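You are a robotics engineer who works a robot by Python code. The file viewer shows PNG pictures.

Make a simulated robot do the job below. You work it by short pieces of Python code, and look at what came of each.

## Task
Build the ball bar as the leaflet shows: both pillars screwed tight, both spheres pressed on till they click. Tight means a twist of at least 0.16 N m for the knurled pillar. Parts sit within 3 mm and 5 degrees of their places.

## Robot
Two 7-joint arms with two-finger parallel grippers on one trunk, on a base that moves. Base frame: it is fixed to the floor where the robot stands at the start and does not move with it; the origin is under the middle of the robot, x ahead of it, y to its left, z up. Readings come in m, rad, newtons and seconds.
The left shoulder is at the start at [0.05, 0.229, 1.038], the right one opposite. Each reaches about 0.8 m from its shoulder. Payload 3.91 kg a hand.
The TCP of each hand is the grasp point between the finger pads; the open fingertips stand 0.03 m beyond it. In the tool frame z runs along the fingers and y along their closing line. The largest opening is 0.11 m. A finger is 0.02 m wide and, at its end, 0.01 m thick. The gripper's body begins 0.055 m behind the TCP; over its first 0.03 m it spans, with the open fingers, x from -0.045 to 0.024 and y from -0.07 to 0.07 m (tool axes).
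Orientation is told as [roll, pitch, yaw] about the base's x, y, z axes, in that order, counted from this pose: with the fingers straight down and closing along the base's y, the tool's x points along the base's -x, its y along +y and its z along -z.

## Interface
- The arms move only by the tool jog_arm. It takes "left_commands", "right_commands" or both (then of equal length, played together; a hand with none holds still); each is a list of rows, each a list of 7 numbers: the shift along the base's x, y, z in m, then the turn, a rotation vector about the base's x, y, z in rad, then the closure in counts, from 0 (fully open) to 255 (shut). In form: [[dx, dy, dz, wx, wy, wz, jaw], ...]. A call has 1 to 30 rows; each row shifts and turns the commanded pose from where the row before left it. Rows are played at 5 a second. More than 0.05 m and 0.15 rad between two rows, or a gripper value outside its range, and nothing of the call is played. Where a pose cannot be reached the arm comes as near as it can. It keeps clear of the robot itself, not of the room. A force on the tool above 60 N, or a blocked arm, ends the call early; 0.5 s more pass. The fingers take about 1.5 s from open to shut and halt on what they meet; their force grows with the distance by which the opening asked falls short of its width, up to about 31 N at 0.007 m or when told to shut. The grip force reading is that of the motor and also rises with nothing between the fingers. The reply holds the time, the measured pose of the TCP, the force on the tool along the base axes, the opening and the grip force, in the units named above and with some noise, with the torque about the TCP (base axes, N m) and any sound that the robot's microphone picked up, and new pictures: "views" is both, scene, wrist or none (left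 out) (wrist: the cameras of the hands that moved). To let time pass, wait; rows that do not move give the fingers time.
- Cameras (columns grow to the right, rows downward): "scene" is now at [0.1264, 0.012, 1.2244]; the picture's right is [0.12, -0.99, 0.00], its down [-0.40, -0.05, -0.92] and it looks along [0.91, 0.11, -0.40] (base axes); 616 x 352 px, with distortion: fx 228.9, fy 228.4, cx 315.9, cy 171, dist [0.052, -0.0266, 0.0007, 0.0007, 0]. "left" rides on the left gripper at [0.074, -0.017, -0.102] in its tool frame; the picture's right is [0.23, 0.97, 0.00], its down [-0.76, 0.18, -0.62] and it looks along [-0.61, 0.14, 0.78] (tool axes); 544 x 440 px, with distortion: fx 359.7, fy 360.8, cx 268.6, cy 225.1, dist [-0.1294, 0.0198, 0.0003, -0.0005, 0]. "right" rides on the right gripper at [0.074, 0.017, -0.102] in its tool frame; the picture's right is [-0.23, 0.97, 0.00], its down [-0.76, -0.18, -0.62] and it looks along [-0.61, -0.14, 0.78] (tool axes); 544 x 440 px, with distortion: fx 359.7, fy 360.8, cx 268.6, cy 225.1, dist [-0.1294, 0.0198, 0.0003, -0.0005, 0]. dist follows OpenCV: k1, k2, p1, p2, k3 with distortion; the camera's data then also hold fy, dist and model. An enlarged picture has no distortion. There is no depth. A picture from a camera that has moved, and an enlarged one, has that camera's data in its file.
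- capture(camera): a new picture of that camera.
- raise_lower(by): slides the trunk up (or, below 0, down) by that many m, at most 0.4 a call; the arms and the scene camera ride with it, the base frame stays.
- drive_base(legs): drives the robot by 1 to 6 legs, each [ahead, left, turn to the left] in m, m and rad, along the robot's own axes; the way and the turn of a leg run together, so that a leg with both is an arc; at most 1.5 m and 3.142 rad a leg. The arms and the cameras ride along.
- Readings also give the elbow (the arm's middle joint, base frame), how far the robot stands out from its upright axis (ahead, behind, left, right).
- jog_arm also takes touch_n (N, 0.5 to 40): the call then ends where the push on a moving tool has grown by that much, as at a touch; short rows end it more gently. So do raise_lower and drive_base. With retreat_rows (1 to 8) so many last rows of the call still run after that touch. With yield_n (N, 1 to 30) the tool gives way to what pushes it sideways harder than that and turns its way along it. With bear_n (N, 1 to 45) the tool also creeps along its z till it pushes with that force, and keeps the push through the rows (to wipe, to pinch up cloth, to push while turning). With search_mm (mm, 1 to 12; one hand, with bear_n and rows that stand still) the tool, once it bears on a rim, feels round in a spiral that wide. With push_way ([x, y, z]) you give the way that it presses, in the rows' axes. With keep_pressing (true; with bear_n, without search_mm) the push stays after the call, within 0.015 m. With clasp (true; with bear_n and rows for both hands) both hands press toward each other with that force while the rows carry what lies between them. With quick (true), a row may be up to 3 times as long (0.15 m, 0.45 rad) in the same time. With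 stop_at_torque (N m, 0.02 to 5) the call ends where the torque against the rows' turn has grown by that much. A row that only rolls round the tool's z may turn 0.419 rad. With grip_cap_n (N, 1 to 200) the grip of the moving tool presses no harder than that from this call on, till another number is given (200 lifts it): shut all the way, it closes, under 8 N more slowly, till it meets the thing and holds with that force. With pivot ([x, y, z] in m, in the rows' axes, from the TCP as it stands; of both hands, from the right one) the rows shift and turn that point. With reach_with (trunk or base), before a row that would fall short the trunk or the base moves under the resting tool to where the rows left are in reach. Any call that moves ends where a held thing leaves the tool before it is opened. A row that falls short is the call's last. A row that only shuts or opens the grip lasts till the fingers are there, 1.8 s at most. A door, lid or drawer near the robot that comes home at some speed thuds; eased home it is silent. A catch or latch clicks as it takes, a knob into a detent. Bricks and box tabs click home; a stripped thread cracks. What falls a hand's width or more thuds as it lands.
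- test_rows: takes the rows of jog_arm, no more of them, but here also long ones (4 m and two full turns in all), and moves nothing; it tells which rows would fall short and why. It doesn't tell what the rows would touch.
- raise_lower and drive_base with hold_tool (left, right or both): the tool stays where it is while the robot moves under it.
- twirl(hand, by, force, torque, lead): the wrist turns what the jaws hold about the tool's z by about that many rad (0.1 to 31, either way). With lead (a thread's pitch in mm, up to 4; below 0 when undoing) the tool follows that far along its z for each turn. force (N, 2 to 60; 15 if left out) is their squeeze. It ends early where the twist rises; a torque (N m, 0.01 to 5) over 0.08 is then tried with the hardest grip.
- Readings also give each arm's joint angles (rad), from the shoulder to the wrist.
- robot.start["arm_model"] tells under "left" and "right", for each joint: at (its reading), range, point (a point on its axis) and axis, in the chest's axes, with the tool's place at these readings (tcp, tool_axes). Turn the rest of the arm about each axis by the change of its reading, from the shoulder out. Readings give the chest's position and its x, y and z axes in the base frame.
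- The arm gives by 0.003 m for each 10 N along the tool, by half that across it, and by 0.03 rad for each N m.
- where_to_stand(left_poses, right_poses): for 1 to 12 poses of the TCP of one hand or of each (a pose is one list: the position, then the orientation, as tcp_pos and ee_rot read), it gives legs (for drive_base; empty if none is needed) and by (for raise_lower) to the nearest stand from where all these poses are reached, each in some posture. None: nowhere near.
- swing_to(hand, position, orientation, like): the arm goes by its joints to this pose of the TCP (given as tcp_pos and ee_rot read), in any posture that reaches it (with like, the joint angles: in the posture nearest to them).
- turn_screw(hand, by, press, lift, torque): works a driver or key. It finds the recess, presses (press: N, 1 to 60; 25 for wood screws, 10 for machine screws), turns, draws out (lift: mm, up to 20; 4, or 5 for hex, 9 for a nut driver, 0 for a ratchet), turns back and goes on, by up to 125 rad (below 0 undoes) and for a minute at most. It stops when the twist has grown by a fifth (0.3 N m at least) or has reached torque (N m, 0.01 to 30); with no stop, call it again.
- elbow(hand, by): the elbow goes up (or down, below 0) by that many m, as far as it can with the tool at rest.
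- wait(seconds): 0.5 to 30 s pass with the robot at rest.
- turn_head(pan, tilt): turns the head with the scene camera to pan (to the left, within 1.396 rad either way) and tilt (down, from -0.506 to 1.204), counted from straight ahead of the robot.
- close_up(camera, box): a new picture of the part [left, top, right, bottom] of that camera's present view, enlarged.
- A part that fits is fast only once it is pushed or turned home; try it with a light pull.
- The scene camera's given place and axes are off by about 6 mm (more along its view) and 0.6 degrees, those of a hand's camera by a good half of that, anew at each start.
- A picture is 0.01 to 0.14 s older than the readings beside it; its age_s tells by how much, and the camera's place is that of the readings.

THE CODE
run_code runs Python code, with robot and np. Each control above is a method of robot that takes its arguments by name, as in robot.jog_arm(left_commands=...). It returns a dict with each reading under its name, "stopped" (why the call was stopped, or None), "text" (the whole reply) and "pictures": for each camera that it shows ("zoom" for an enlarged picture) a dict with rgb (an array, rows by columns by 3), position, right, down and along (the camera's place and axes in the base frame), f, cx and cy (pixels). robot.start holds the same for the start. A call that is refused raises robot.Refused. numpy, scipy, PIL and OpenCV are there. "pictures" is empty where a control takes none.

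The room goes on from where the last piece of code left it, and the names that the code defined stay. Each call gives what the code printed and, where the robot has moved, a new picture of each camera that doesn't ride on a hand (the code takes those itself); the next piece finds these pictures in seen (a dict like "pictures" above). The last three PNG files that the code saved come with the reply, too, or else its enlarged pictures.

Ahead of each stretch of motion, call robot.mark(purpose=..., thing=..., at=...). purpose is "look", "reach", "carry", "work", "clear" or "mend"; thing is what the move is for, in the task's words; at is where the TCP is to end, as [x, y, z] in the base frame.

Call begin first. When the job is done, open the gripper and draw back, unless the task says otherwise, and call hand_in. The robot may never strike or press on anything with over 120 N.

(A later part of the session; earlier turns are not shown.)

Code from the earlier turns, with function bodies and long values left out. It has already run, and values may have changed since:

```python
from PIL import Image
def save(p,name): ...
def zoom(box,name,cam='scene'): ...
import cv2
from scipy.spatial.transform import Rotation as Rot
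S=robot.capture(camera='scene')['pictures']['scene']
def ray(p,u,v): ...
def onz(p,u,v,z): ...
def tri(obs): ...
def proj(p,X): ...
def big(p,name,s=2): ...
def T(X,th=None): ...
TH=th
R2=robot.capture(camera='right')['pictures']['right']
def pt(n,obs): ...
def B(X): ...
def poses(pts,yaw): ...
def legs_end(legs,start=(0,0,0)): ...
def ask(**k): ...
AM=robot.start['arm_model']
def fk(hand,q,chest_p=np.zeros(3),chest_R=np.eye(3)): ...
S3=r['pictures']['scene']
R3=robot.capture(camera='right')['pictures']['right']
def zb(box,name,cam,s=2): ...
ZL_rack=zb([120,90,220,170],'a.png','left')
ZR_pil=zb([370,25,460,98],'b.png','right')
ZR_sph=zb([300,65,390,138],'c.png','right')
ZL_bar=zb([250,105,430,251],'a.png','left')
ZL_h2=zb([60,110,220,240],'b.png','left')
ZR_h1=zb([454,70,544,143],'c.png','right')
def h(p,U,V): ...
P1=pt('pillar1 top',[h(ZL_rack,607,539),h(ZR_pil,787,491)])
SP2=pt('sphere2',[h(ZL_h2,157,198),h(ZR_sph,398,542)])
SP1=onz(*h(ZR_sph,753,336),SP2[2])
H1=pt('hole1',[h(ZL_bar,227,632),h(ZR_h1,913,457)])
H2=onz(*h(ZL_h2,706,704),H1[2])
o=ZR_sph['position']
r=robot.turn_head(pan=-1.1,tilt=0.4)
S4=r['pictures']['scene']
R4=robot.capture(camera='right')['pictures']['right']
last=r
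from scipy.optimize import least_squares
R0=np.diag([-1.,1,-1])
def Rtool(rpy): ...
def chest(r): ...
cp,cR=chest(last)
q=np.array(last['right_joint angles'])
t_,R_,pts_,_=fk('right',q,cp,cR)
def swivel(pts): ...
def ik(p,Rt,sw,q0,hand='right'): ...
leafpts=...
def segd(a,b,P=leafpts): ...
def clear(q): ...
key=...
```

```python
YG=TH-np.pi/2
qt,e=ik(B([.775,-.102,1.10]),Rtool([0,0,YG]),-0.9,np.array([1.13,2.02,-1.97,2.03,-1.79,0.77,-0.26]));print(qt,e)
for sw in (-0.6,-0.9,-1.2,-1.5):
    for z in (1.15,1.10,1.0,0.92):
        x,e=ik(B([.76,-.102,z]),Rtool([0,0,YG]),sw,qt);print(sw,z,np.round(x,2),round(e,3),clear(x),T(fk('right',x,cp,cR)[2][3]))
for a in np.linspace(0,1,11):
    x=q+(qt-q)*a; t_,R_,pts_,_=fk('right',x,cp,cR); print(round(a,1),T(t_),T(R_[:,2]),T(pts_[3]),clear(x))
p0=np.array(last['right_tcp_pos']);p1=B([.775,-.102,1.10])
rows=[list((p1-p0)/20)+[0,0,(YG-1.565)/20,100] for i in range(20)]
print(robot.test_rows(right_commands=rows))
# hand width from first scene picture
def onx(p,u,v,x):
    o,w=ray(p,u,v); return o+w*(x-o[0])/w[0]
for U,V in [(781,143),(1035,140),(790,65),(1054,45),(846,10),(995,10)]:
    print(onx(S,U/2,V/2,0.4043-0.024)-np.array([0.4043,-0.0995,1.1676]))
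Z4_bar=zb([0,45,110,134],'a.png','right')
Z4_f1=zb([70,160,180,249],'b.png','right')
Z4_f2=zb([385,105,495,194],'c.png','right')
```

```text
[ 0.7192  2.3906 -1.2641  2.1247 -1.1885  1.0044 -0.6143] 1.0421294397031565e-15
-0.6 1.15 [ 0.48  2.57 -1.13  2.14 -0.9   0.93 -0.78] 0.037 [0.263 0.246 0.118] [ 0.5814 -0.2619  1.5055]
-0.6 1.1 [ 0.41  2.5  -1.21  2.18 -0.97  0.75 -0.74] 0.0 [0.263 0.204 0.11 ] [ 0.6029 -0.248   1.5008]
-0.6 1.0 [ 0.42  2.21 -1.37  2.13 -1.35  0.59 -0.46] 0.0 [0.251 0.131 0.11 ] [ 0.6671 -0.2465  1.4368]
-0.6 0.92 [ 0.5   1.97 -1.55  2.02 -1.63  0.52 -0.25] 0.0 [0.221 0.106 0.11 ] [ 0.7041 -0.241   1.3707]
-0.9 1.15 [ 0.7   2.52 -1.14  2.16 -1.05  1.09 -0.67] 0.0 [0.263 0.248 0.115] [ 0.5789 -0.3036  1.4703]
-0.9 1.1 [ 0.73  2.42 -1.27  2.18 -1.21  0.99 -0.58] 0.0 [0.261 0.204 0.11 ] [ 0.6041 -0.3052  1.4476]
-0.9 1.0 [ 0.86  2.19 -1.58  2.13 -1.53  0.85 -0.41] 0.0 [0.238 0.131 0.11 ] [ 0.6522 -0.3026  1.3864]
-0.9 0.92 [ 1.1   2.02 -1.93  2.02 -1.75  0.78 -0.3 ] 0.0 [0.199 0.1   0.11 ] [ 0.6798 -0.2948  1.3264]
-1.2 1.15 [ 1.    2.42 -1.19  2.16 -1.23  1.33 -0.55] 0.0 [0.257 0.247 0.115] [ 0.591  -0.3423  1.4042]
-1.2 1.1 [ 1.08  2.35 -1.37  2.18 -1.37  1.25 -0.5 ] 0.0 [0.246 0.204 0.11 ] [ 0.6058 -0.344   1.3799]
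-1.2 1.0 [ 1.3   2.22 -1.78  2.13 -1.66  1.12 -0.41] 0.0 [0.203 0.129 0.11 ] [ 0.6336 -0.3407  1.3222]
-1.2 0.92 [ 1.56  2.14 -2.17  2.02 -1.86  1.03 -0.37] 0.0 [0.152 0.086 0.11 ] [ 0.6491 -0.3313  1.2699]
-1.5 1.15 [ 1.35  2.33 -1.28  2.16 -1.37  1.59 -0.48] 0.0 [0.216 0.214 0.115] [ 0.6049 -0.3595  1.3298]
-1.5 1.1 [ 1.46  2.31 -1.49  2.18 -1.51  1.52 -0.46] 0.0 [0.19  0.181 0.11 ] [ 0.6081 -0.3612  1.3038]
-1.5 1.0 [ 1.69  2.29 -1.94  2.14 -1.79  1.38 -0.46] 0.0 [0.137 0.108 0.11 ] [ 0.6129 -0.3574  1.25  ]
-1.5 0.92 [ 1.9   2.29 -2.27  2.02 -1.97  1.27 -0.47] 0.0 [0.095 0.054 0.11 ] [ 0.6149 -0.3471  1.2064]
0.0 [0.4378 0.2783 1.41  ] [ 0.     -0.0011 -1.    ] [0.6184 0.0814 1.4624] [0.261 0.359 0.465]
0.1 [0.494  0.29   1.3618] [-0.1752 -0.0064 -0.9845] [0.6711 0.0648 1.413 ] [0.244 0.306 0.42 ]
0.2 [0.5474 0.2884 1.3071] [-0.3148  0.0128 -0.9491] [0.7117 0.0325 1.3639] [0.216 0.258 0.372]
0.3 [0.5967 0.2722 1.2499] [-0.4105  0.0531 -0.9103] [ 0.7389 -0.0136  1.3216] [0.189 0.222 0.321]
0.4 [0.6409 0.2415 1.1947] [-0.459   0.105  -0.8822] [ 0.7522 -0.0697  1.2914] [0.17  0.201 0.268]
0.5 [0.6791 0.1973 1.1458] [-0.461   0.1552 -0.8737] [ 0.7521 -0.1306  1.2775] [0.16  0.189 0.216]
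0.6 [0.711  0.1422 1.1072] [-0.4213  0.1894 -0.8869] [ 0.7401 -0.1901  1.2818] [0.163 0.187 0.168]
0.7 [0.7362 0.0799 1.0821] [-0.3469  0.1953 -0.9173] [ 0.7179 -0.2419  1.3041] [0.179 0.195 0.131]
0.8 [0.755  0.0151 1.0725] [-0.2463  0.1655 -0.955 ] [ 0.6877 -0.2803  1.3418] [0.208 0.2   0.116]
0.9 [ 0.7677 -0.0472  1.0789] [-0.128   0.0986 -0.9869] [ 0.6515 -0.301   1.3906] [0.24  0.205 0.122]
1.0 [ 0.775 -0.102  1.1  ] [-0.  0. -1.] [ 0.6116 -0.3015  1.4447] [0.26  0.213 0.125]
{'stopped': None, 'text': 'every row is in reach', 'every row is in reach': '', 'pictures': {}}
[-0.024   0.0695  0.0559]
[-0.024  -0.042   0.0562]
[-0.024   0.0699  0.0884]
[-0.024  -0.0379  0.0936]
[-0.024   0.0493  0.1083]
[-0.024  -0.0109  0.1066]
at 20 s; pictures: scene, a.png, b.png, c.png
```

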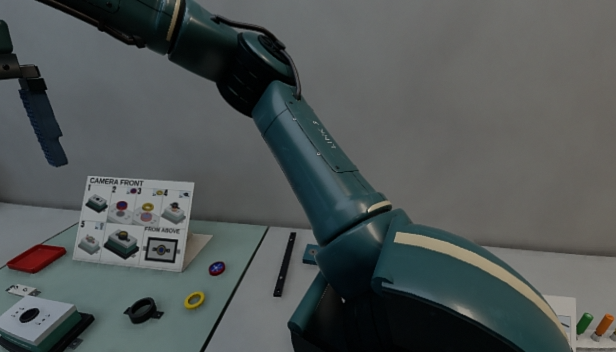

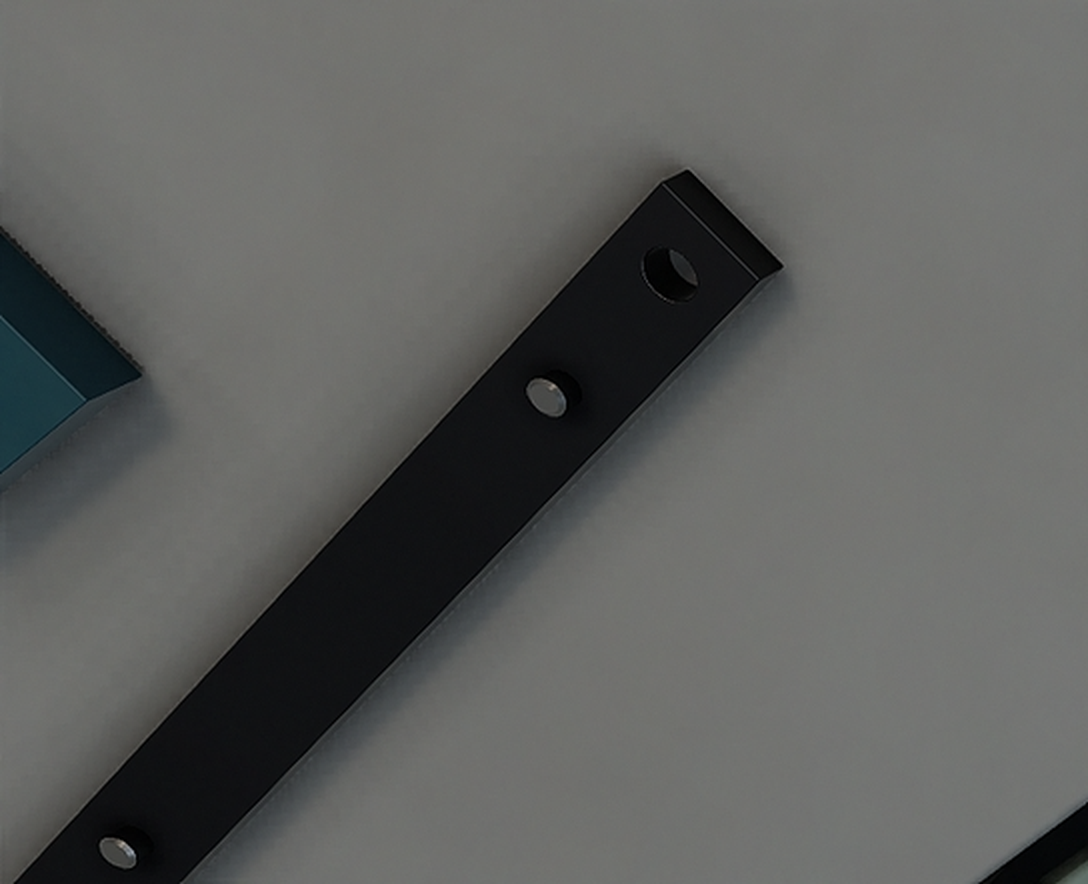

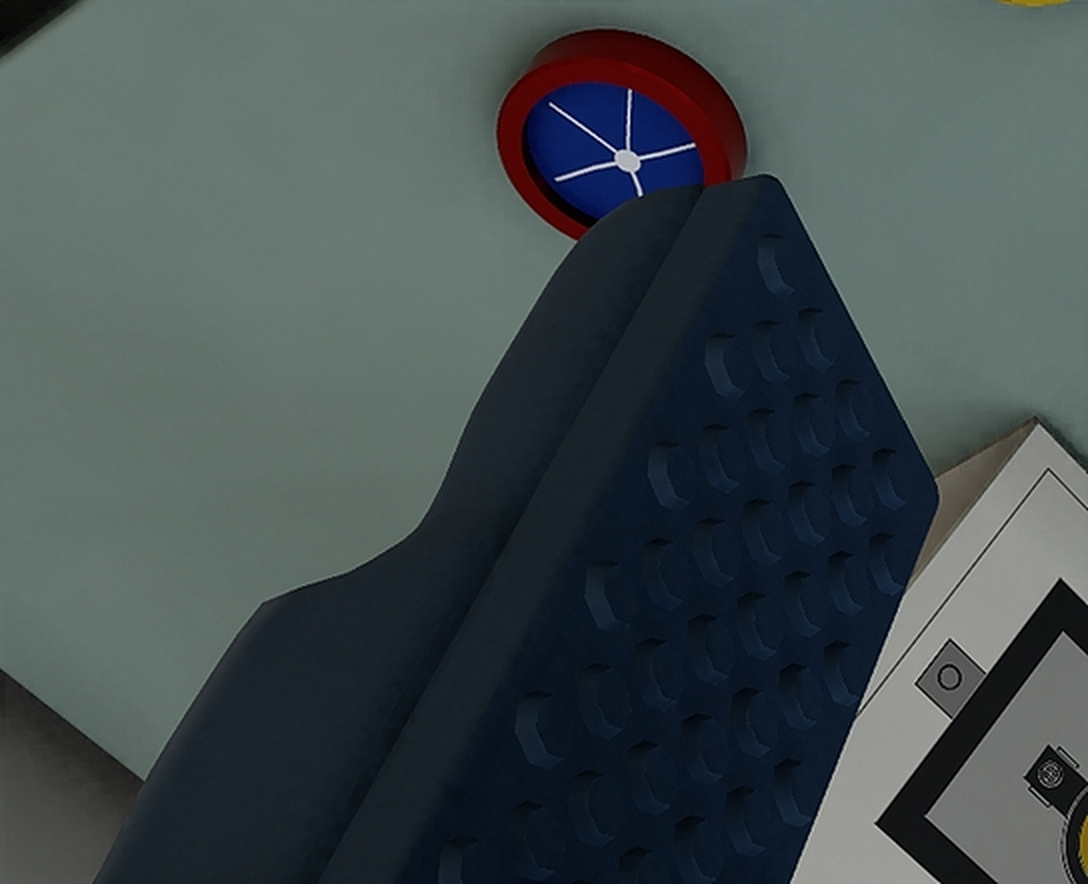

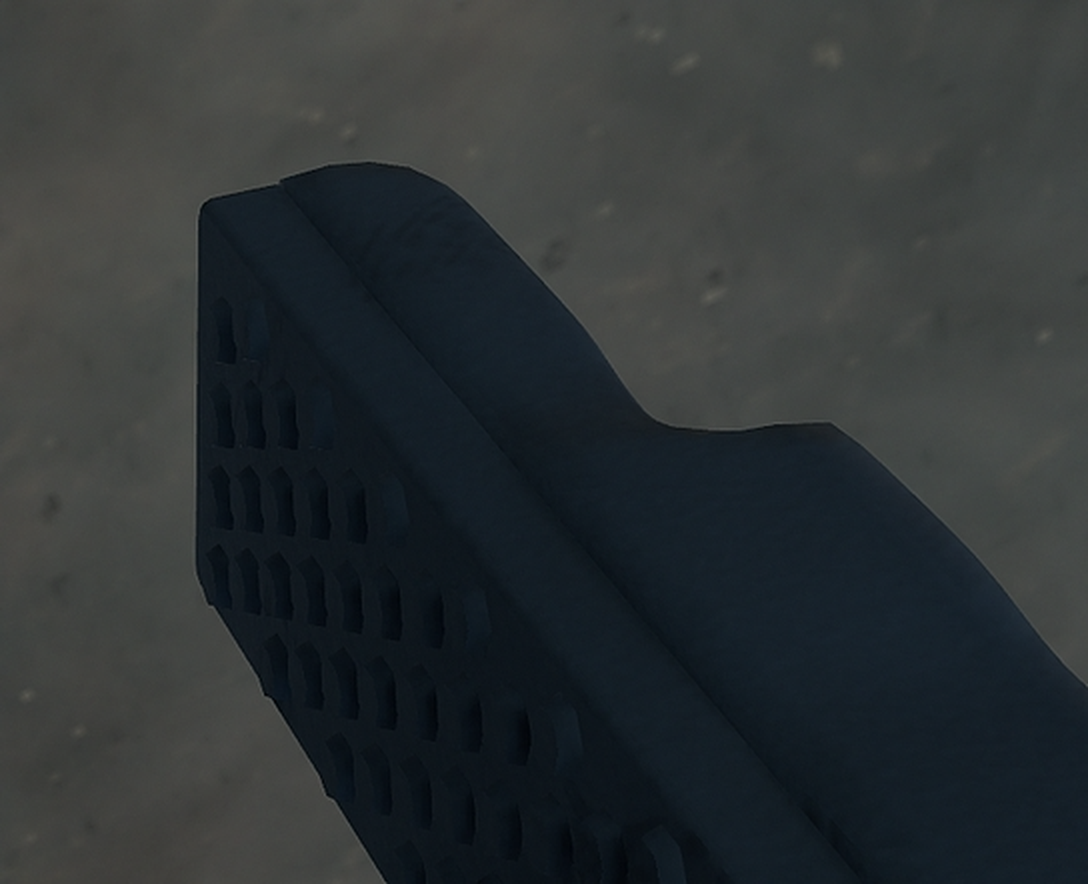

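```python
def state(r):
    global last,cp,cR
    last=r; cp,cR=chest(r)
    q=np.array(r['right_joint angles']); pts=fk('right',q,cp,cR)[2]
    print('t',r['time_s'],'stop',r['stopped'],'| tcpT',T(r['right_tcp_pos']),'rot',r['right_ee_rot'],'F',r['right_ft_force'],'M',r['right_torque'],'w',r['right_gripper_width'],r['right_gripper_force'])
    print('   q',q,'sw %.2f'%swivel(pts),'elbowT',T(r['right_elbow']),'clear',clear(q),'chest z',cp[2])
    std=set(robot.start.keys())
    ex={k:v for k,v in r.items() if k not in std}
    if ex: print('   extra',ex)
def cnt(w): return float(np.clip(255*(1-w/0.11),0,255))
def cur(): return np.array(last['right_tcp_pos']),Rtool(last['right_ee_rot'])
def mkrows(ctrl,R1,j0,j1,n,p0=None,Ra=None,dyaw=None,ease=True):
    # Bezier path through control points (base frame)
    pc,Rc=cur(); p0=pc if p0 is None else p0; Ra=Rc if Ra is None else Ra
    P=np.array([p0]+[np.array(c) for c in ctrl]); from math import comb
    m=len(P)-1
    u=np.linspace(0,1,n+1); s=0.5*u+0.5*(3*u**2-2*u**3) if ease else u
    path=np.array([sum(comb(m,k)*a**k*(1-a)**(m-k)*P[k] for k in range(m+1)) for a in s])
    w=Rot.from_matrix(R1@Ra.T).as_rotvec()
    return [list(map(float,np.r_[path[i+1]-path[i],w*(s[i+1]-s[i]),j0+(j1-j0)*u[i+1]])) for i in range(n)]
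def jog(rows,**k):
    r=robot.jog_arm(right_commands=rows,**k); state(r); return r
robot.mark(purpose='reach',thing='first pillar',at=[float(v) for v in B([.752,-.102,.915])])
rows=mkrows([B([.68,.27,1.30]),B([.78,.13,1.15])],Rtool([0,0,-0.2]),0,0,17)
print(robot.test_rows(right_commands=rows)['text'],np.abs(np.array(rows)).max(0))
r=jog(rows)
R5=robot.capture(camera='right')['pictures']['right']; big(R5,'a.png')
```

```text
every row is in reach [0.0283 0.0085 0.0195 0.0001 0.0001 0.1297 0.    ]
t 24.2 stop None | tcpT [0.779  0.1279 1.1494] rot [0.0, 0.004, -0.203] F [0.1, 0.5, -1.2] M [-0.01, -0.04, 0.0] w 0.1101 0.0
   q [ 2.262  1.51  -2.11   1.801 -1.494  1.705 -1.089] sw -1.64 elbowT [ 0.7458 -0.1673  1.2973] clear [0.172 0.201 0.196] chest z 1.2802
   extra {"right joints allow a turn about the tool's z of": [4.014, -1.92]}
at 24 s; pictures: scene, a.png
```

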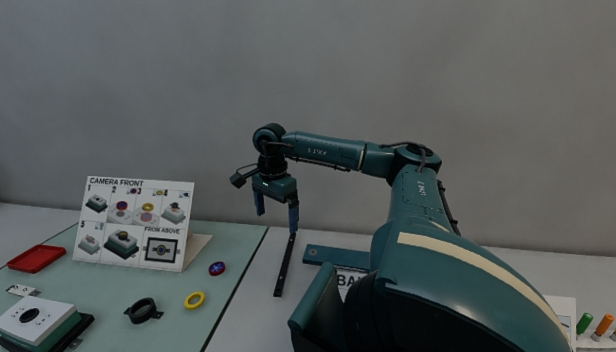

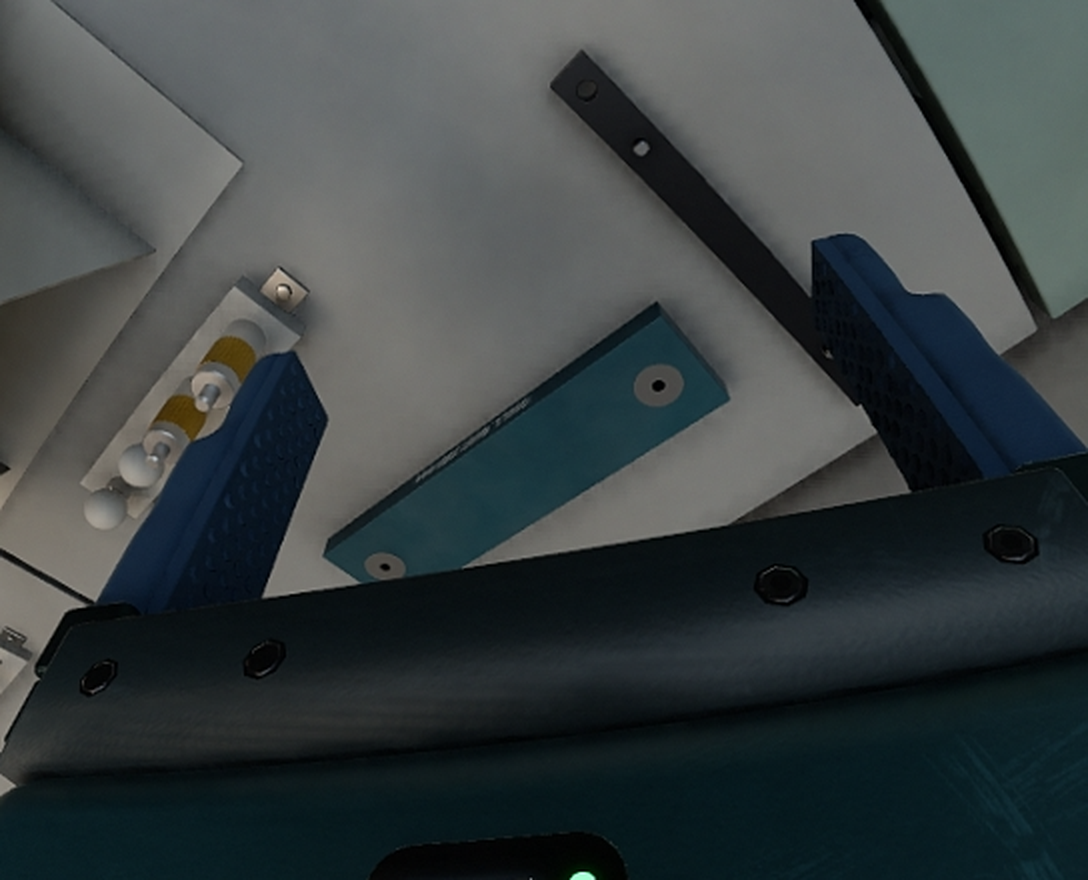

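```python
def zc(u,v,name,w=90,cam='right'):
    W,Hh=(544,440) if cam!='scene' else (616,352)
    hh=w*Hh/W
    u=np.clip(u,w/2,W-w/2); v=np.clip(v,hh/2,Hh-hh/2)
    p=zb([u-w/2,v-hh/2,u+w/2,v+hh/2],name,cam); return p
Z5_rack=zc(100,200,'a.png',170)
Z5_h1=zc(329,180,'b.png')
Z5_h2=zc(190,275,'c.png')
Z5_bar=zc(305,55,None)
for p in (R5,Z5_rack,Z5_h1,Z5_h2,Z5_bar): print(p['position'],p['along'])
```

```text
[0.628  0.4036 1.2512] [ 0.5623 -0.2593 -0.7853]
[0.628  0.4036 1.2512] [ 0.5623 -0.2593 -0.7853]
[0.628  0.4036 1.2512] [ 0.5623 -0.2593 -0.7853]
[0.628  0.4036 1.2512] [ 0.5623 -0.2593 -0.7853]
[0.628  0.4036 1.2512] [ 0.5623 -0.2593 -0.7853]
at 24 s; pictures: a.png, b.png, c.png
```

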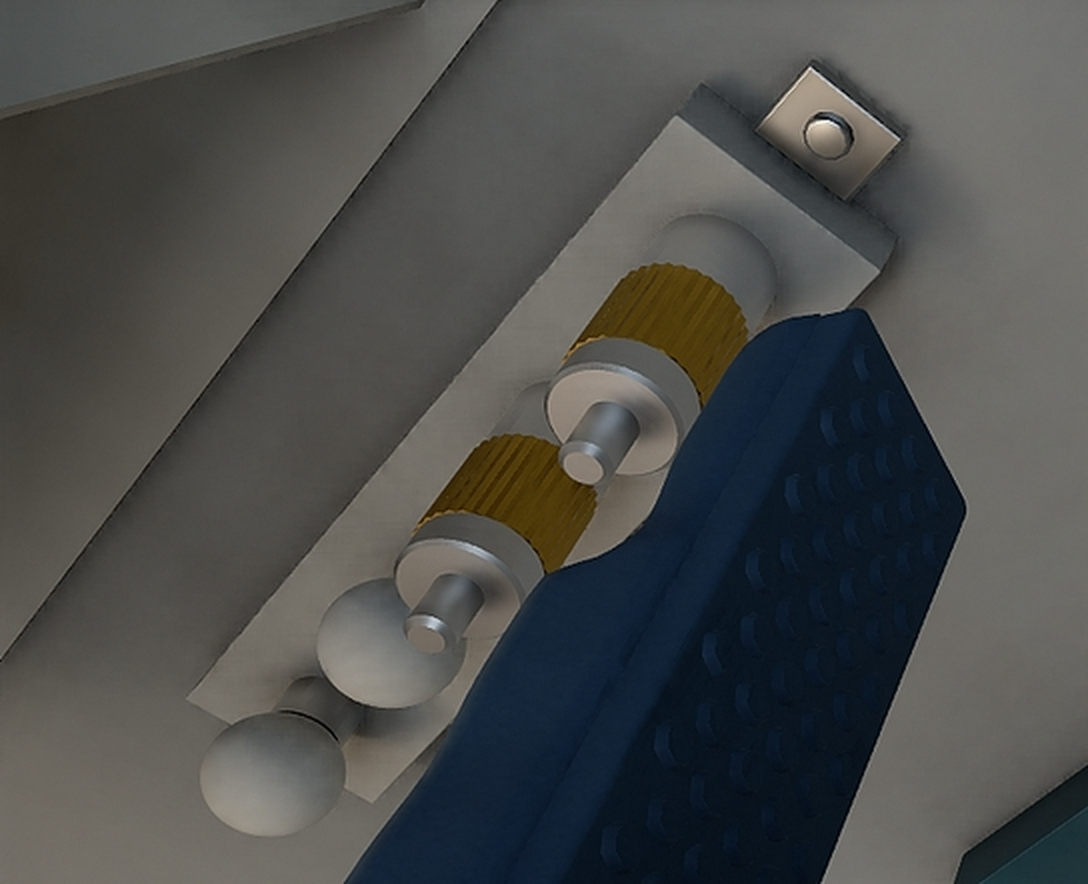

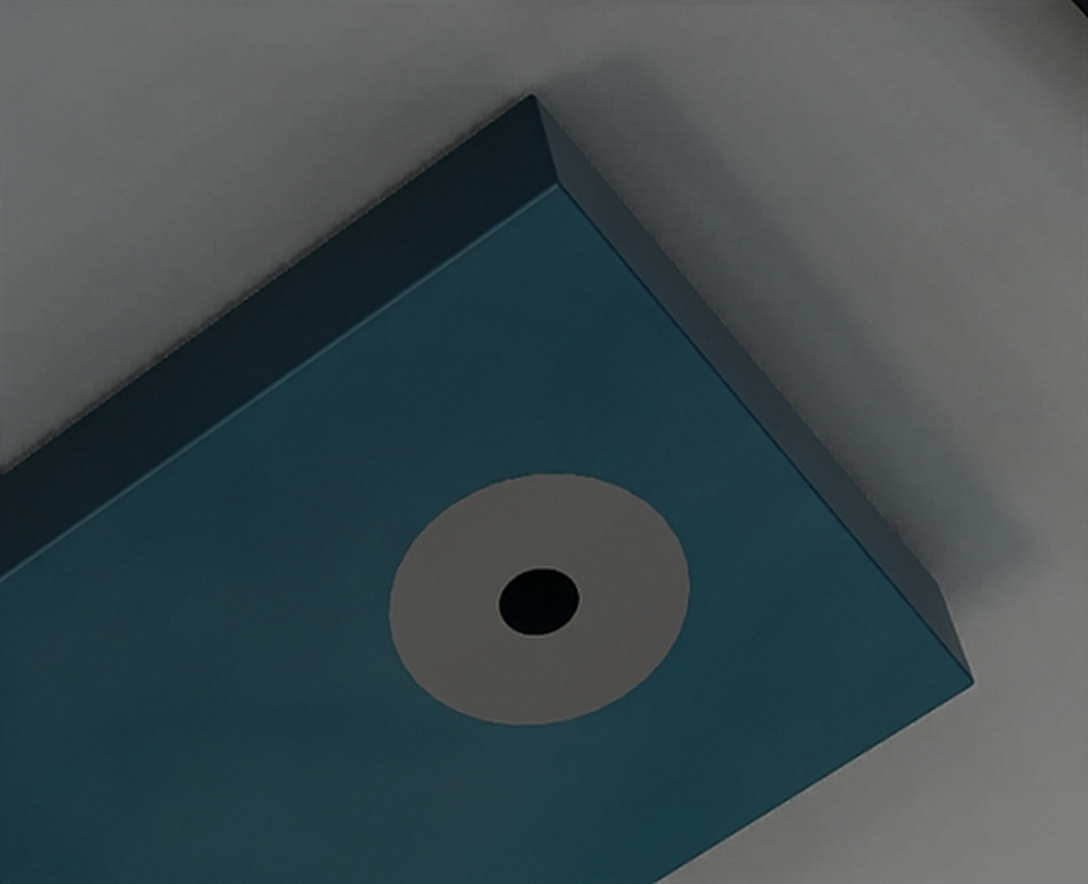

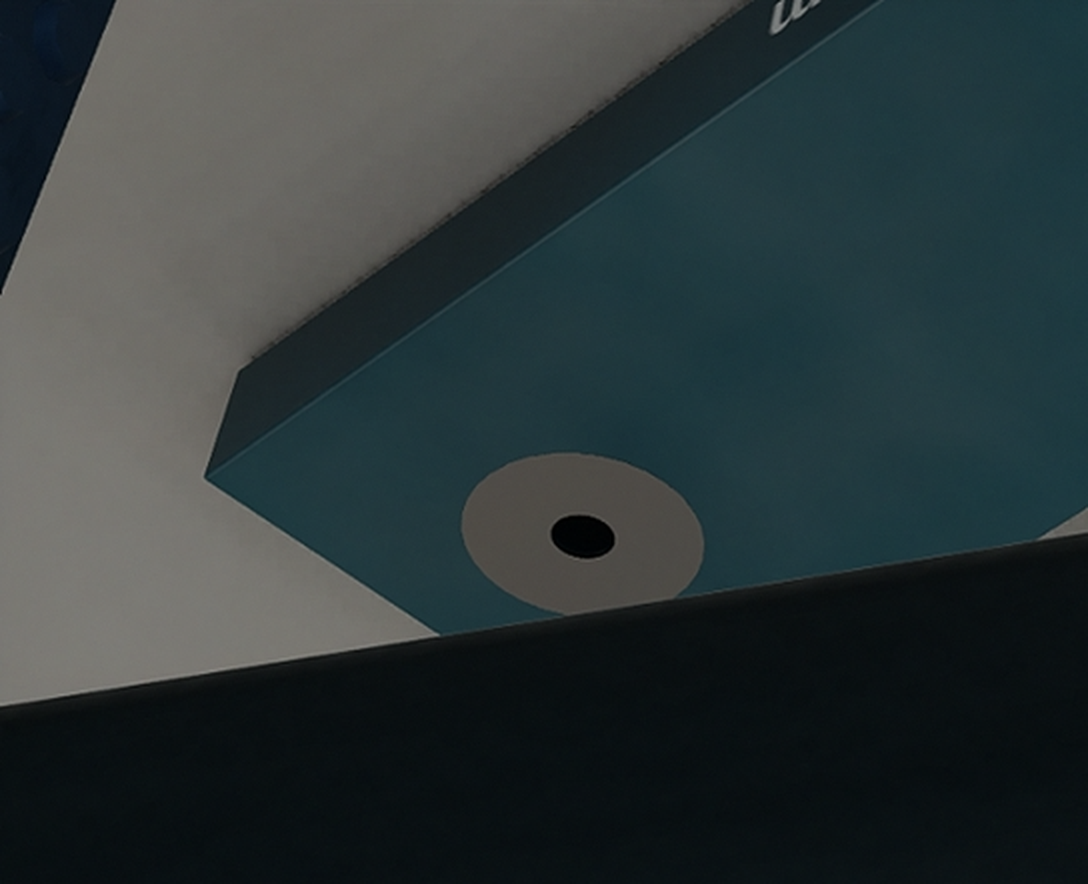

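```python
big(Z5_bar,'a.png')
Z5_s=zc(285,185,'b.png',220,'scene')
Z5_pil=zc(120,172,'c.png',100)
```

```text
at 24 s; pictures: a.png, b.png, c.png
```

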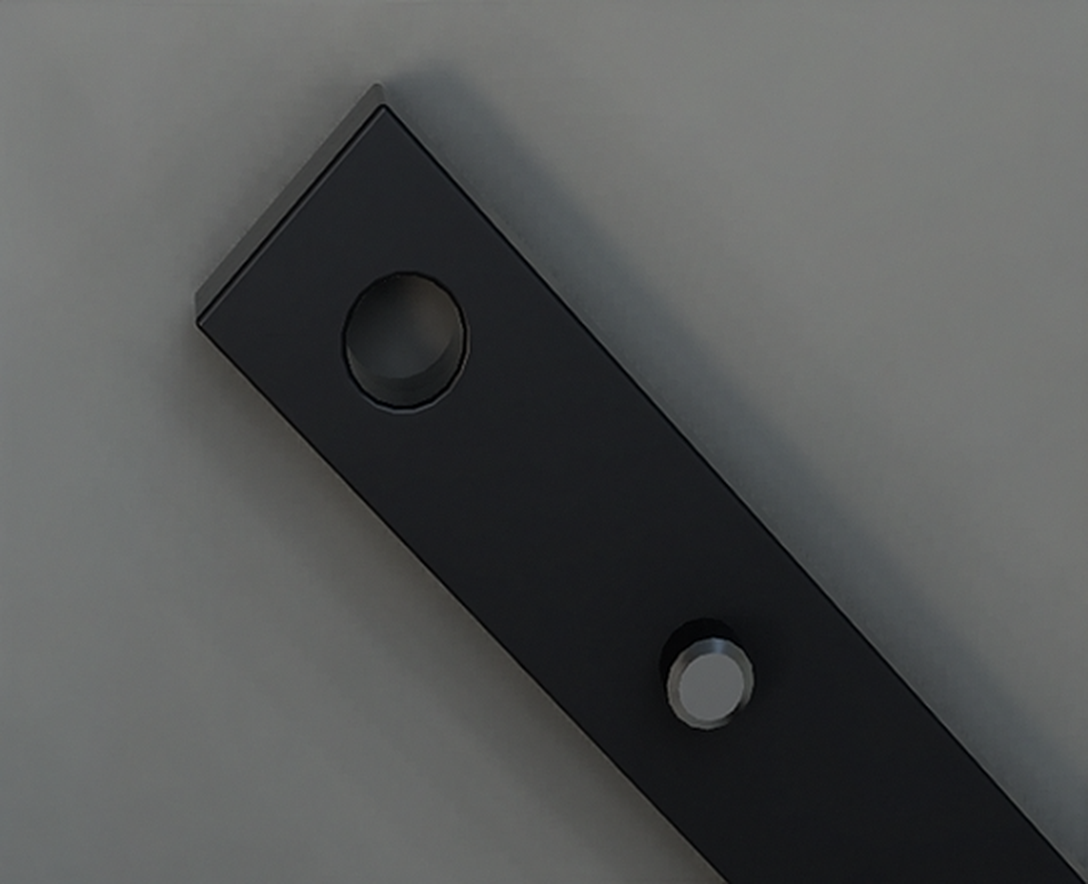

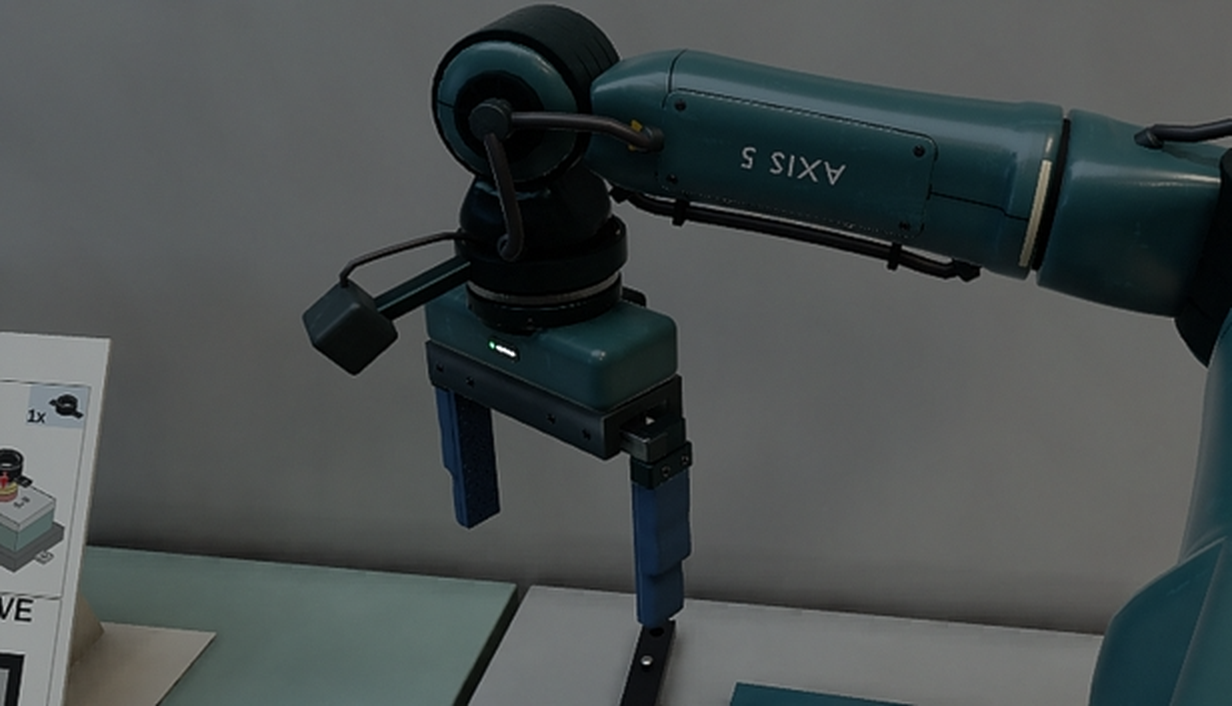

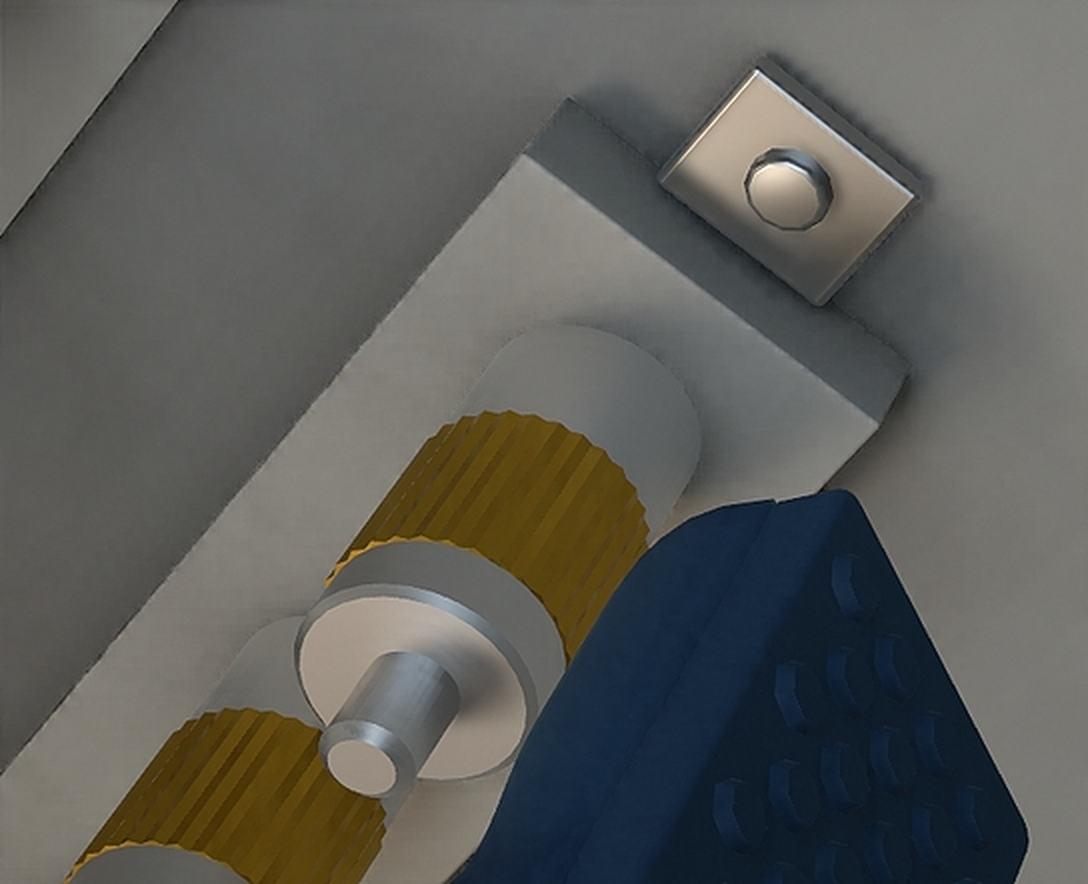

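```python
OBS=[]  # (name, cam, poseid, pic, u, v, sigma_px)
def ob(name,cam,pid,p,U,V,s=1.0): OBS.append((name,cam,pid,p,U/2,V/2,s))
ob('p1','L',3,ZL_rack,607,539);ob('p1','R',3,ZR_pil,787,491);ob('p1','R',5,Z5_pil,362,767)
ob('p2','L',3,ZL_rack,212,574,1.5);ob('p2','R',3,ZR_pil,388,714);ob('p2','R',5,Z5_rack,427,640)
ob('p1s','L',3,ZL_rack,630,493);ob('p1s','R',3,ZR_pil,750,464);ob('p1s','R',5,Z5_pil,413,688)
ob('boltL','L',3,ZL_rack,933,291);ob('boltL','R',3,ZR_pil,817,226);ob('boltL','R',5,Z5_pil,785,195)
ob('boltR','L',3,ZL_h2,82,154);ob('boltR','R',3,ZR_sph,166,580)
ob('s2','L',3,ZL_h2,157,198);ob('s2','R',3,ZR_sph,398,542);ob('s2','R',5,Z5_rack,273,774)
ob('s1','R',3,ZR_sph,753,336);ob('s1','R',5,Z5_rack,392,643)
ob('h1','L',3,ZL_bar,227,632);ob('h1','R',3,ZR_h1,913,457);ob('h1','R',5,Z5_h1,539,601.5)
ob('h2','L',3,ZL_h2,706,704);ob('h2','R',5,Z5_h2,583,536.5)
ob('bc1','L',3,ZL_bar,316,531);ob('bc1','R',3,ZR_h1,1087,181);ob('bc1','R',4,Z4_bar,86,402);ob('bc1','R',5,Z5_h1,558,183)
ob('bc1b','L',3,ZL_bar,312,500);ob('bc1b','R',3,ZR_h1,1017,151);ob('bc1b','R',4,Z4_bar,141,375);ob('bc1b','R',5,Z5_h1,533,94)
ob('bc2','L',3,ZL_h2,582,605);ob('bc2','R',5,Z5_h2,205,477)
ob('bc3','L',3,ZL_bar,312,718);ob('bc3','R',5,Z5_h1,973,683)
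ob('barA','L',3,ZL_bar,471,152);ob('barA','R',4,Z4_bar,669,275);ob('barA','R',5,Z5_bar,405,342)
ob('studA','L',3,ZL_bar,480,283);ob('studA','R',4,Z4_bar,545,398);ob('studA','R',5,Z5_bar,711,687)
ob('studB','L',3,ZL_bar,501,736);ob('studB','R',4,Z4_bar,117,853)
ob('rackc','L',3,ZL_rack,885,463);ob('rackc','R',5,Z5_pil,878,428)
ob('leaftl','L',3,ZL_rack,824,235,6);ob('leaftl','R',5,R5,155,249,1)
def camR(p): 
    M=np.array([p['right'],p['down'],p['along']]).T; U_,_,V_=np.linalg.svd(M); return U_@V_
def nrm(p,u,v):
    o,w=ray(p,u,v); c=np.linalg.solve(np.array([p['right'],p['down'],p['along']]).T,w); return c[:2]/c[2]
# nominal mount from readings
pc,Rc=cur(); Mt=Rc.T@(R5['position']-pc); MR=Rc.T@camR(R5); print(Mt,MR.T)
FING=[(Z4_f1,772,172,1,-1),(Z4_f1,941,497,-1,-1),(Z4_f2,199,200,1,1),(Z4_f2,196,583,-1,1)]
for p,U,V,sx,sy in FING:
    d=MR@np.r_[nrm(p,U/2,V/2),1]; print(Mt+d*(0.03-Mt[2])/d[2])
DIST=[]
def BA(use_f=True,verbose=True,sp=0.0003,sr=0.0007):
    global CAL,PTS,PN
    names=[n for n in dict.fromkeys(o[0] for o in OBS) if len({(o[1],o[2]) for o in OBS if o[0]==n})>1]
    obs=[o for o in OBS if o[0] in names]
    pids=list(dict.fromkeys((o[1],o[2]) for o in obs))
    X0=[tri([(o[3],o[4],o[5]) for o in obs if o[0]==n])[0] for n in names]
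    pre=[(names.index(o[0]),0 if o[1]=='R' else 1,pids.index((o[1],o[2])),np.array(o[3]['position']),camR(o[3]),nrm(o[3],o[4],o[5]),o[3]['f']/o[6]) for o in obs]
    fpre=[(nrm(p,U/2,V/2),sx,sy) for p,U,V,sx,sy in FING]
    def unpack(x): return x[:12].reshape(2,6),x[12:15],x[15:15+6*len(pids)].reshape(-1,6),x[15+6*len(pids):].reshape(-1,3)
    def f(x):
        c,fg,pn,X=unpack(x); res=[]
        for i,ci,pi,o,Rm,m,w in pre:
            d=Rm.T@(X[i]-o)-c[ci,:3]-pn[pi,:3]; rv=c[ci,3:]+pn[pi,3:]
            d=d-np.cross(rv,d)
            res+=list((d[:2]/d[2]-m)*w)
        if use_f:
            for m,sx,sy in fpre:
                d=MR.T@(np.array([sx*(0.01+fg[0]),sy*(0.055+fg[1]),0.03+fg[2]])-Mt)-c[0,:3]; d=d-np.cross(c[0,3:],d)
                res+=list((d[:2]/d[2]-m)*0.15/0.0005)
        for a,b,D,s in DIST: res.append((np.linalg.norm(X[names.index(a)]-X[names.index(b)])-D)/s)
        return np.r_[res,(c[:,:3]/0.003).ravel(),(c[:,3:]/0.006).ravel(),fg/np.array([0.001,0.0005,0.001]),(pn[:,:3]/sp).ravel(),(pn[:,3:]/sr).ravel()]
    x0=np.r_[np.zeros(15+6*len(pids)),np.ravel(X0)]
    s=least_squares(f,x0,x_scale=1e-3,method='lm'); c,fg,pn,X=unpack(s.x)
    sd=unpack(np.sqrt(np.diag(np.linalg.inv(s.jac.T@s.jac))))
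    CAL=c; PTS=dict(zip(names,X)); PN=dict(zip(pids,pn))
    if verbose:
        print('chi2',2*s.cost,'dof',len(s.fun)-len(s.x)); print('calR',c[0],'tool',MR@c[0,:3],'sd',sd[0][0],'fg',fg)
        for n,x_,e in zip(names,X,sd[3]): print(n,T(x_),e)
        for k,o in enumerate(obs):
            if np.abs(s.fun[2*k:2*k+2]).max()>2: print('  big',o[0],o[1],o[2],s.fun[2*k:2*k+2])
BA(False); BA(True)
```

```text
[ 0.0734  0.0168 -0.1015] [[-0.2277  0.9737 -0.0015]
 [-0.7621 -0.1791 -0.6222]
 [-0.6061 -0.1405  0.7829]]
[ 0.01   -0.0511  0.03  ]
[-0.0088 -0.051   0.03  ]
[0.0101 0.0569 0.03  ]
[-0.0091  0.057   0.03  ]
chi2 266.9504498418846 dof 42
calR [-0.0029  0.0011 -0.0012  0.0033 -0.007   0.0024] tool [ 0.0005 -0.0028 -0.0016] sd [0.0016 0.0019 0.002  0.0027 0.0021 0.0014] fg [0. 0. 0.]
p1 [ 0.7506 -0.1062  0.937 ] [0.001  0.0009 0.0023]
p2 [ 0.7503 -0.1662  0.9369] [0.001  0.001  0.0023]
p1s [ 0.7504 -0.1059  0.9221] [0.001  0.0009 0.0023]
boltL [ 0.7504 -0.069   0.8526] [0.001  0.0009 0.0024]
boltR [ 0.7488 -0.3231  0.8528] [0.0012 0.001  0.0028]
s2 [ 0.7492 -0.2859  0.8882] [0.001  0.001  0.0025]
s1 [ 0.7495 -0.2261  0.8881] [0.001  0.001  0.0024]
h1 [0.9544 0.0592 0.8683] [0.0016 0.0011 0.0026]
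h2 [ 0.9403 -0.2011  0.8669] [0.0017 0.0015 0.0029]
bc1 [0.9165 0.0912 0.868 ] [0.0015 0.0011 0.0027]
bc1b [0.9163 0.0913 0.8487] [0.0015 0.0011 0.0027]
bc2 [ 0.8985 -0.2277  0.8673] [0.0015 0.0015 0.0028]
bc3 [0.9959 0.0865 0.8675] [0.0026 0.0012 0.0038]
barA [0.7934 0.1425 0.8581] [0.0013 0.001  0.0029]
studA [0.8341 0.1444 0.864 ] [0.0015 0.0011 0.003 ]
studB [1.0145 0.154  0.8633] [0.0034 0.0016 0.0042]
rackc [ 0.7752 -0.0814  0.862 ] [0.0011 0.001  0.0025]
leaftl [ 0.6902 -0.0462  0.9407] [0.0013 0.0019 0.0036]
  big leaftl L 3 [  7.4765 -11.6363]
  big leaftl R 5 [0.4442 7.5522]
chi2 268.8570215944381 dof 50
calR [-0.0015  0.0016 -0.0018  0.0026 -0.008   0.0016] tool [ 0.0002 -0.0015 -0.0024] sd [0.0004 0.0007 0.0013 0.0015 0.0014 0.001 ] fg [-0.0003 -0.      0.0002]
p1 [ 0.7514 -0.106   0.9378] [0.0006 0.0006 0.0015]
p2 [ 0.751  -0.1659  0.9378] [0.0006 0.0007 0.0015]
p1s [ 0.7511 -0.1057  0.9229] [0.0006 0.0006 0.0015]
boltL [ 0.7512 -0.0688  0.8533] [0.0006 0.0006 0.0016]
boltR [ 0.7496 -0.3229  0.8538] [0.001  0.0008 0.0022]
s2 [ 0.7499 -0.2857  0.8894] [0.0007 0.0007 0.0017]
s1 [ 0.7502 -0.2258  0.8891] [0.0007 0.0007 0.0016]
h1 [0.9554 0.0595 0.8686] [0.0011 0.0007 0.0018]
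h2 [ 0.9411 -0.2008  0.8679] [0.0015 0.0013 0.0022]
bc1 [0.9175 0.0916 0.8681] [0.001  0.0006 0.0018]
bc1b [0.9174 0.0916 0.8488] [0.001  0.0006 0.0019]
bc2 [ 0.8993 -0.2273  0.8684] [0.0013 0.0013 0.0021]
bc3 [0.9969 0.0869 0.868 ] [0.0024 0.0007 0.0033]
barA [0.7943 0.1429 0.8579] [0.0008 0.0005 0.0021]
studA [0.8351 0.1448 0.8638] [0.0009 0.0006 0.0022]
studB [1.0154 0.1544 0.8639] [0.0032 0.0012 0.0038]
rackc [ 0.776  -0.0812  0.8627] [0.0007 0.0007 0.0018]
leaftl [ 0.6909 -0.046   0.9413] [0.001  0.0018 0.0031]
  big leaftl L 3 [  7.4897 -11.6408]
  big leaftl R 5 [0.4417 7.5674]
at 24 s; pictures: none, as the robot has not moved
```

```python
OBS=[o for o in OBS if o[0]!='leaftl']
DIST=[('studA','studB',0.18,0.0002)]
BA(True)
def cal(p,ci=0):
    c=CAL[ci]; Rm=camR(p); p2=dict(p)
    p2['position']=np.array(p['position'])+Rm@c[:3]; R2_=Rm@Rot.from_rotvec(c[3:]).as_matrix()
    p2['right'],p2['down'],p2['along']=R2_.T; return p2
print('holes',np.linalg.norm(PTS['h1']-PTS['h2']))
print('foot corner',T(onz(cal(R5),122,81,0.85)),'brace',T(onz(cal(R5),77.5,124.5,0.85)))
def overlay(p,name,circ=[],pts=[],s=2):
    im=cv2.resize(p['rgb'],None,fx=s,fy=s,interpolation=cv2.INTER_LANCZOS4).copy(); pc=cal(p)
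    a=np.linspace(0,2*np.pi,48,endpoint=False)
    for C,rad in circ:
        P=np.array(C)+rad*np.stack([np.cos(a),np.sin(a),0*a],1)
        for u,v in proj(pc,P)*s: cv2.circle(im,(int(round(u)),int(round(v))),1,(255,0,0),-1)
    for X in pts:
        u,v=proj(pc,X)[0]*s; cv2.drawMarker(im,(int(round(u)),int(round(v))),(0,255,0),cv2.MARKER_CROSS,14,1)
    Image.fromarray(im).save(name)
P=PTS['p1s'];dz=lambda z:np.array([0,0,z])
overlay(Z5_pil,'a.png',[(P-dz(.001),.013),(P-dz(.06),.013),(P-dz(.01),.0135),(P-dz(.038),.0135)])
```

```text
chi2 14.223345578000796 dof 50
calR [-0.0014  0.0014 -0.002   0.0018 -0.0084  0.0019] tool [ 0.0005 -0.0014 -0.0025] sd [0.0004 0.0007 0.0013 0.0015 0.0014 0.001 ] fg [-0.0003  0.0001  0.0003]
p1 [ 0.7514 -0.1062  0.938 ] [0.0006 0.0006 0.0015]
p2 [ 0.7511 -0.1661  0.9381] [0.0006 0.0007 0.0015]
p1s [ 0.7512 -0.1059  0.9231] [0.0006 0.0006 0.0015]
boltL [ 0.7512 -0.0691  0.8533] [0.0006 0.0006 0.0016]
boltR [ 0.7499 -0.3233  0.8533] [0.001  0.0008 0.0022]
s2 [ 0.7499 -0.2858  0.8896] [0.0007 0.0007 0.0017]
s1 [ 0.7502 -0.226   0.8893] [0.0007 0.0007 0.0016]
h1 [0.9557 0.0592 0.8685] [0.0011 0.0007 0.0018]
h2 [ 0.9408 -0.2005  0.8687] [0.0015 0.0012 0.0022]
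bc1 [0.9178 0.0914 0.868 ] [0.001  0.0006 0.0018]
bc1b [0.9177 0.0914 0.8486] [0.001  0.0006 0.0019]
bc2 [ 0.899  -0.2271  0.8692] [0.0013 0.0013 0.0021]
bc3 [0.9972 0.0867 0.8679] [0.0023 0.0007 0.0032]
barA [0.7945 0.1428 0.8578] [0.0008 0.0005 0.0021]
studA [0.8352 0.1447 0.8638] [0.0009 0.0006 0.0022]
studB [1.015  0.1543 0.8646] [0.001  0.0008 0.0019]
rackc [ 0.7761 -0.0814  0.8628] [0.0007 0.0007 0.0018]
holes 0.2601751249535639
foot corner [ 0.6882 -0.0195  0.85  ] brace [ 0.6766 -0.1035  0.85  ]
at 24 s; pictures: a.png
```

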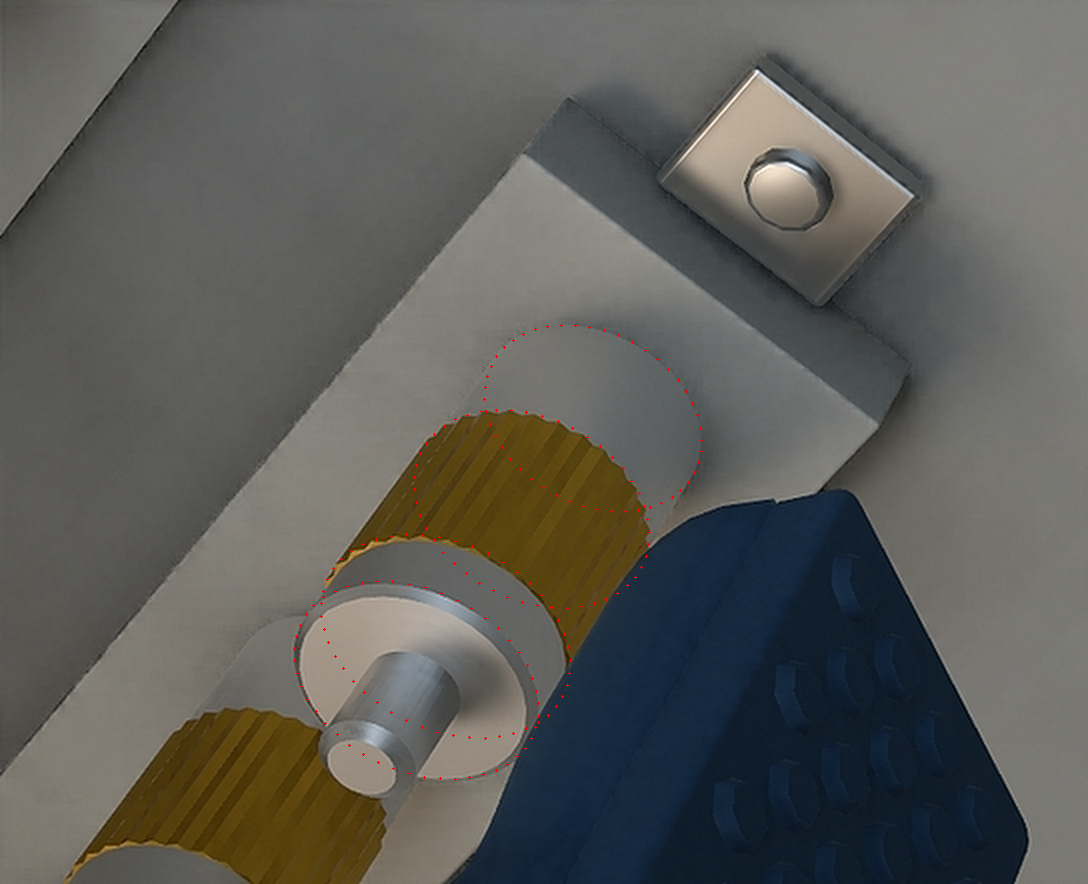

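```python
HP=np.array([[x,y,z] for x in (-0.045,0.024) for y in (-0.07,0.07) for z in (-0.055,-0.075,-0.095)]+[[x,y,z] for x in (-.01,.01) for y in (-.07,.07) for z in (-.03,0,.03)]+[[x,y,z] for x in (.06,.11) for y in (-.005,.045) for z in (-.085,-.135)])
def hclear(t,R):
    W=t+HP@R.T; return np.linalg.norm(W[:,None]-leafpts[None],axis=2).min()
def simswing(qt,n=11):
    q=np.array(last['right_joint angles'])
    for a in np.linspace(0,1,n):
        x=q+(qt-q)*a; t_,R_,pts_,_=fk('right',x,cp,cR); print(round(a,1),T(t_),T(R_[:,2]),T(pts_[3]),clear(x),round(hclear(t_,R_),3))
tgt=B([.765,-.095,1.03])
qt,e=ik(tgt,Rtool([0,0,YG]),-0.65,np.array([.5,2.2,-1.4,2.1,-1.35,.6,-.46]));print(qt,e)
simswing(qt)
```

```text
[ 0.4496  2.2771 -1.3129  2.1428 -1.2578  0.6754 -0.5197] 8.224847517717122e-11
0.0 [0.7794 0.1288 1.1478] [-0.004   0.0038 -1.    ] [ 0.7458 -0.1676  1.2952] [0.172 0.201 0.196] 0.123
0.1 [0.7687 0.1163 1.1049] [-0.0928  0.0268 -0.9953] [ 0.7415 -0.1858  1.2788] [0.161 0.185 0.177] 0.107
0.2 [0.7594 0.0973 1.0693] [-0.162   0.0507 -0.9855] [ 0.7341 -0.2075  1.2699] [0.155 0.174 0.16 ] 0.09
0.3 [0.7523 0.0735 1.0413] [-0.2079  0.0742 -0.9753] [ 0.7244 -0.2305  1.2694] [0.154 0.168 0.143] 0.073
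0.4 [0.748  0.0464 1.0209] [-0.2294  0.0941 -0.9688] [ 0.7132 -0.2526  1.2777] [0.16 0.16 0.13] 0.058
0.5 [0.7464 0.0175 1.0079] [-0.2274  0.1068 -0.9679] [ 0.7013 -0.2713  1.2944] [0.173 0.154 0.121] 0.048
0.6 [ 0.7474 -0.0115  1.002 ] [-0.205   0.1089 -0.9727] [ 0.6894 -0.2846  1.3185] [0.192 0.151 0.119] 0.045
0.7 [ 0.7505 -0.0389  1.0025] [-0.1663  0.0985 -0.9812] [ 0.6782 -0.2904  1.3483] [0.213 0.149 0.118] 0.045
0.8 [ 0.755  -0.0629  1.0084] [-0.1158  0.0753 -0.9904] [ 0.6682 -0.2875  1.3819] [0.233 0.149 0.117] 0.045
0.9 [ 0.7602 -0.082   1.0182] [-0.0588  0.0414 -0.9974] [ 0.6597 -0.275   1.4168] [0.248 0.151 0.116] 0.045
1.0 [ 0.765 -0.095  1.03 ] [-0. -0. -1.] [ 0.6529 -0.2526  1.4503] [0.256 0.154 0.115] 0.046
at 24 s; pictures: none, as the robot has not moved
```

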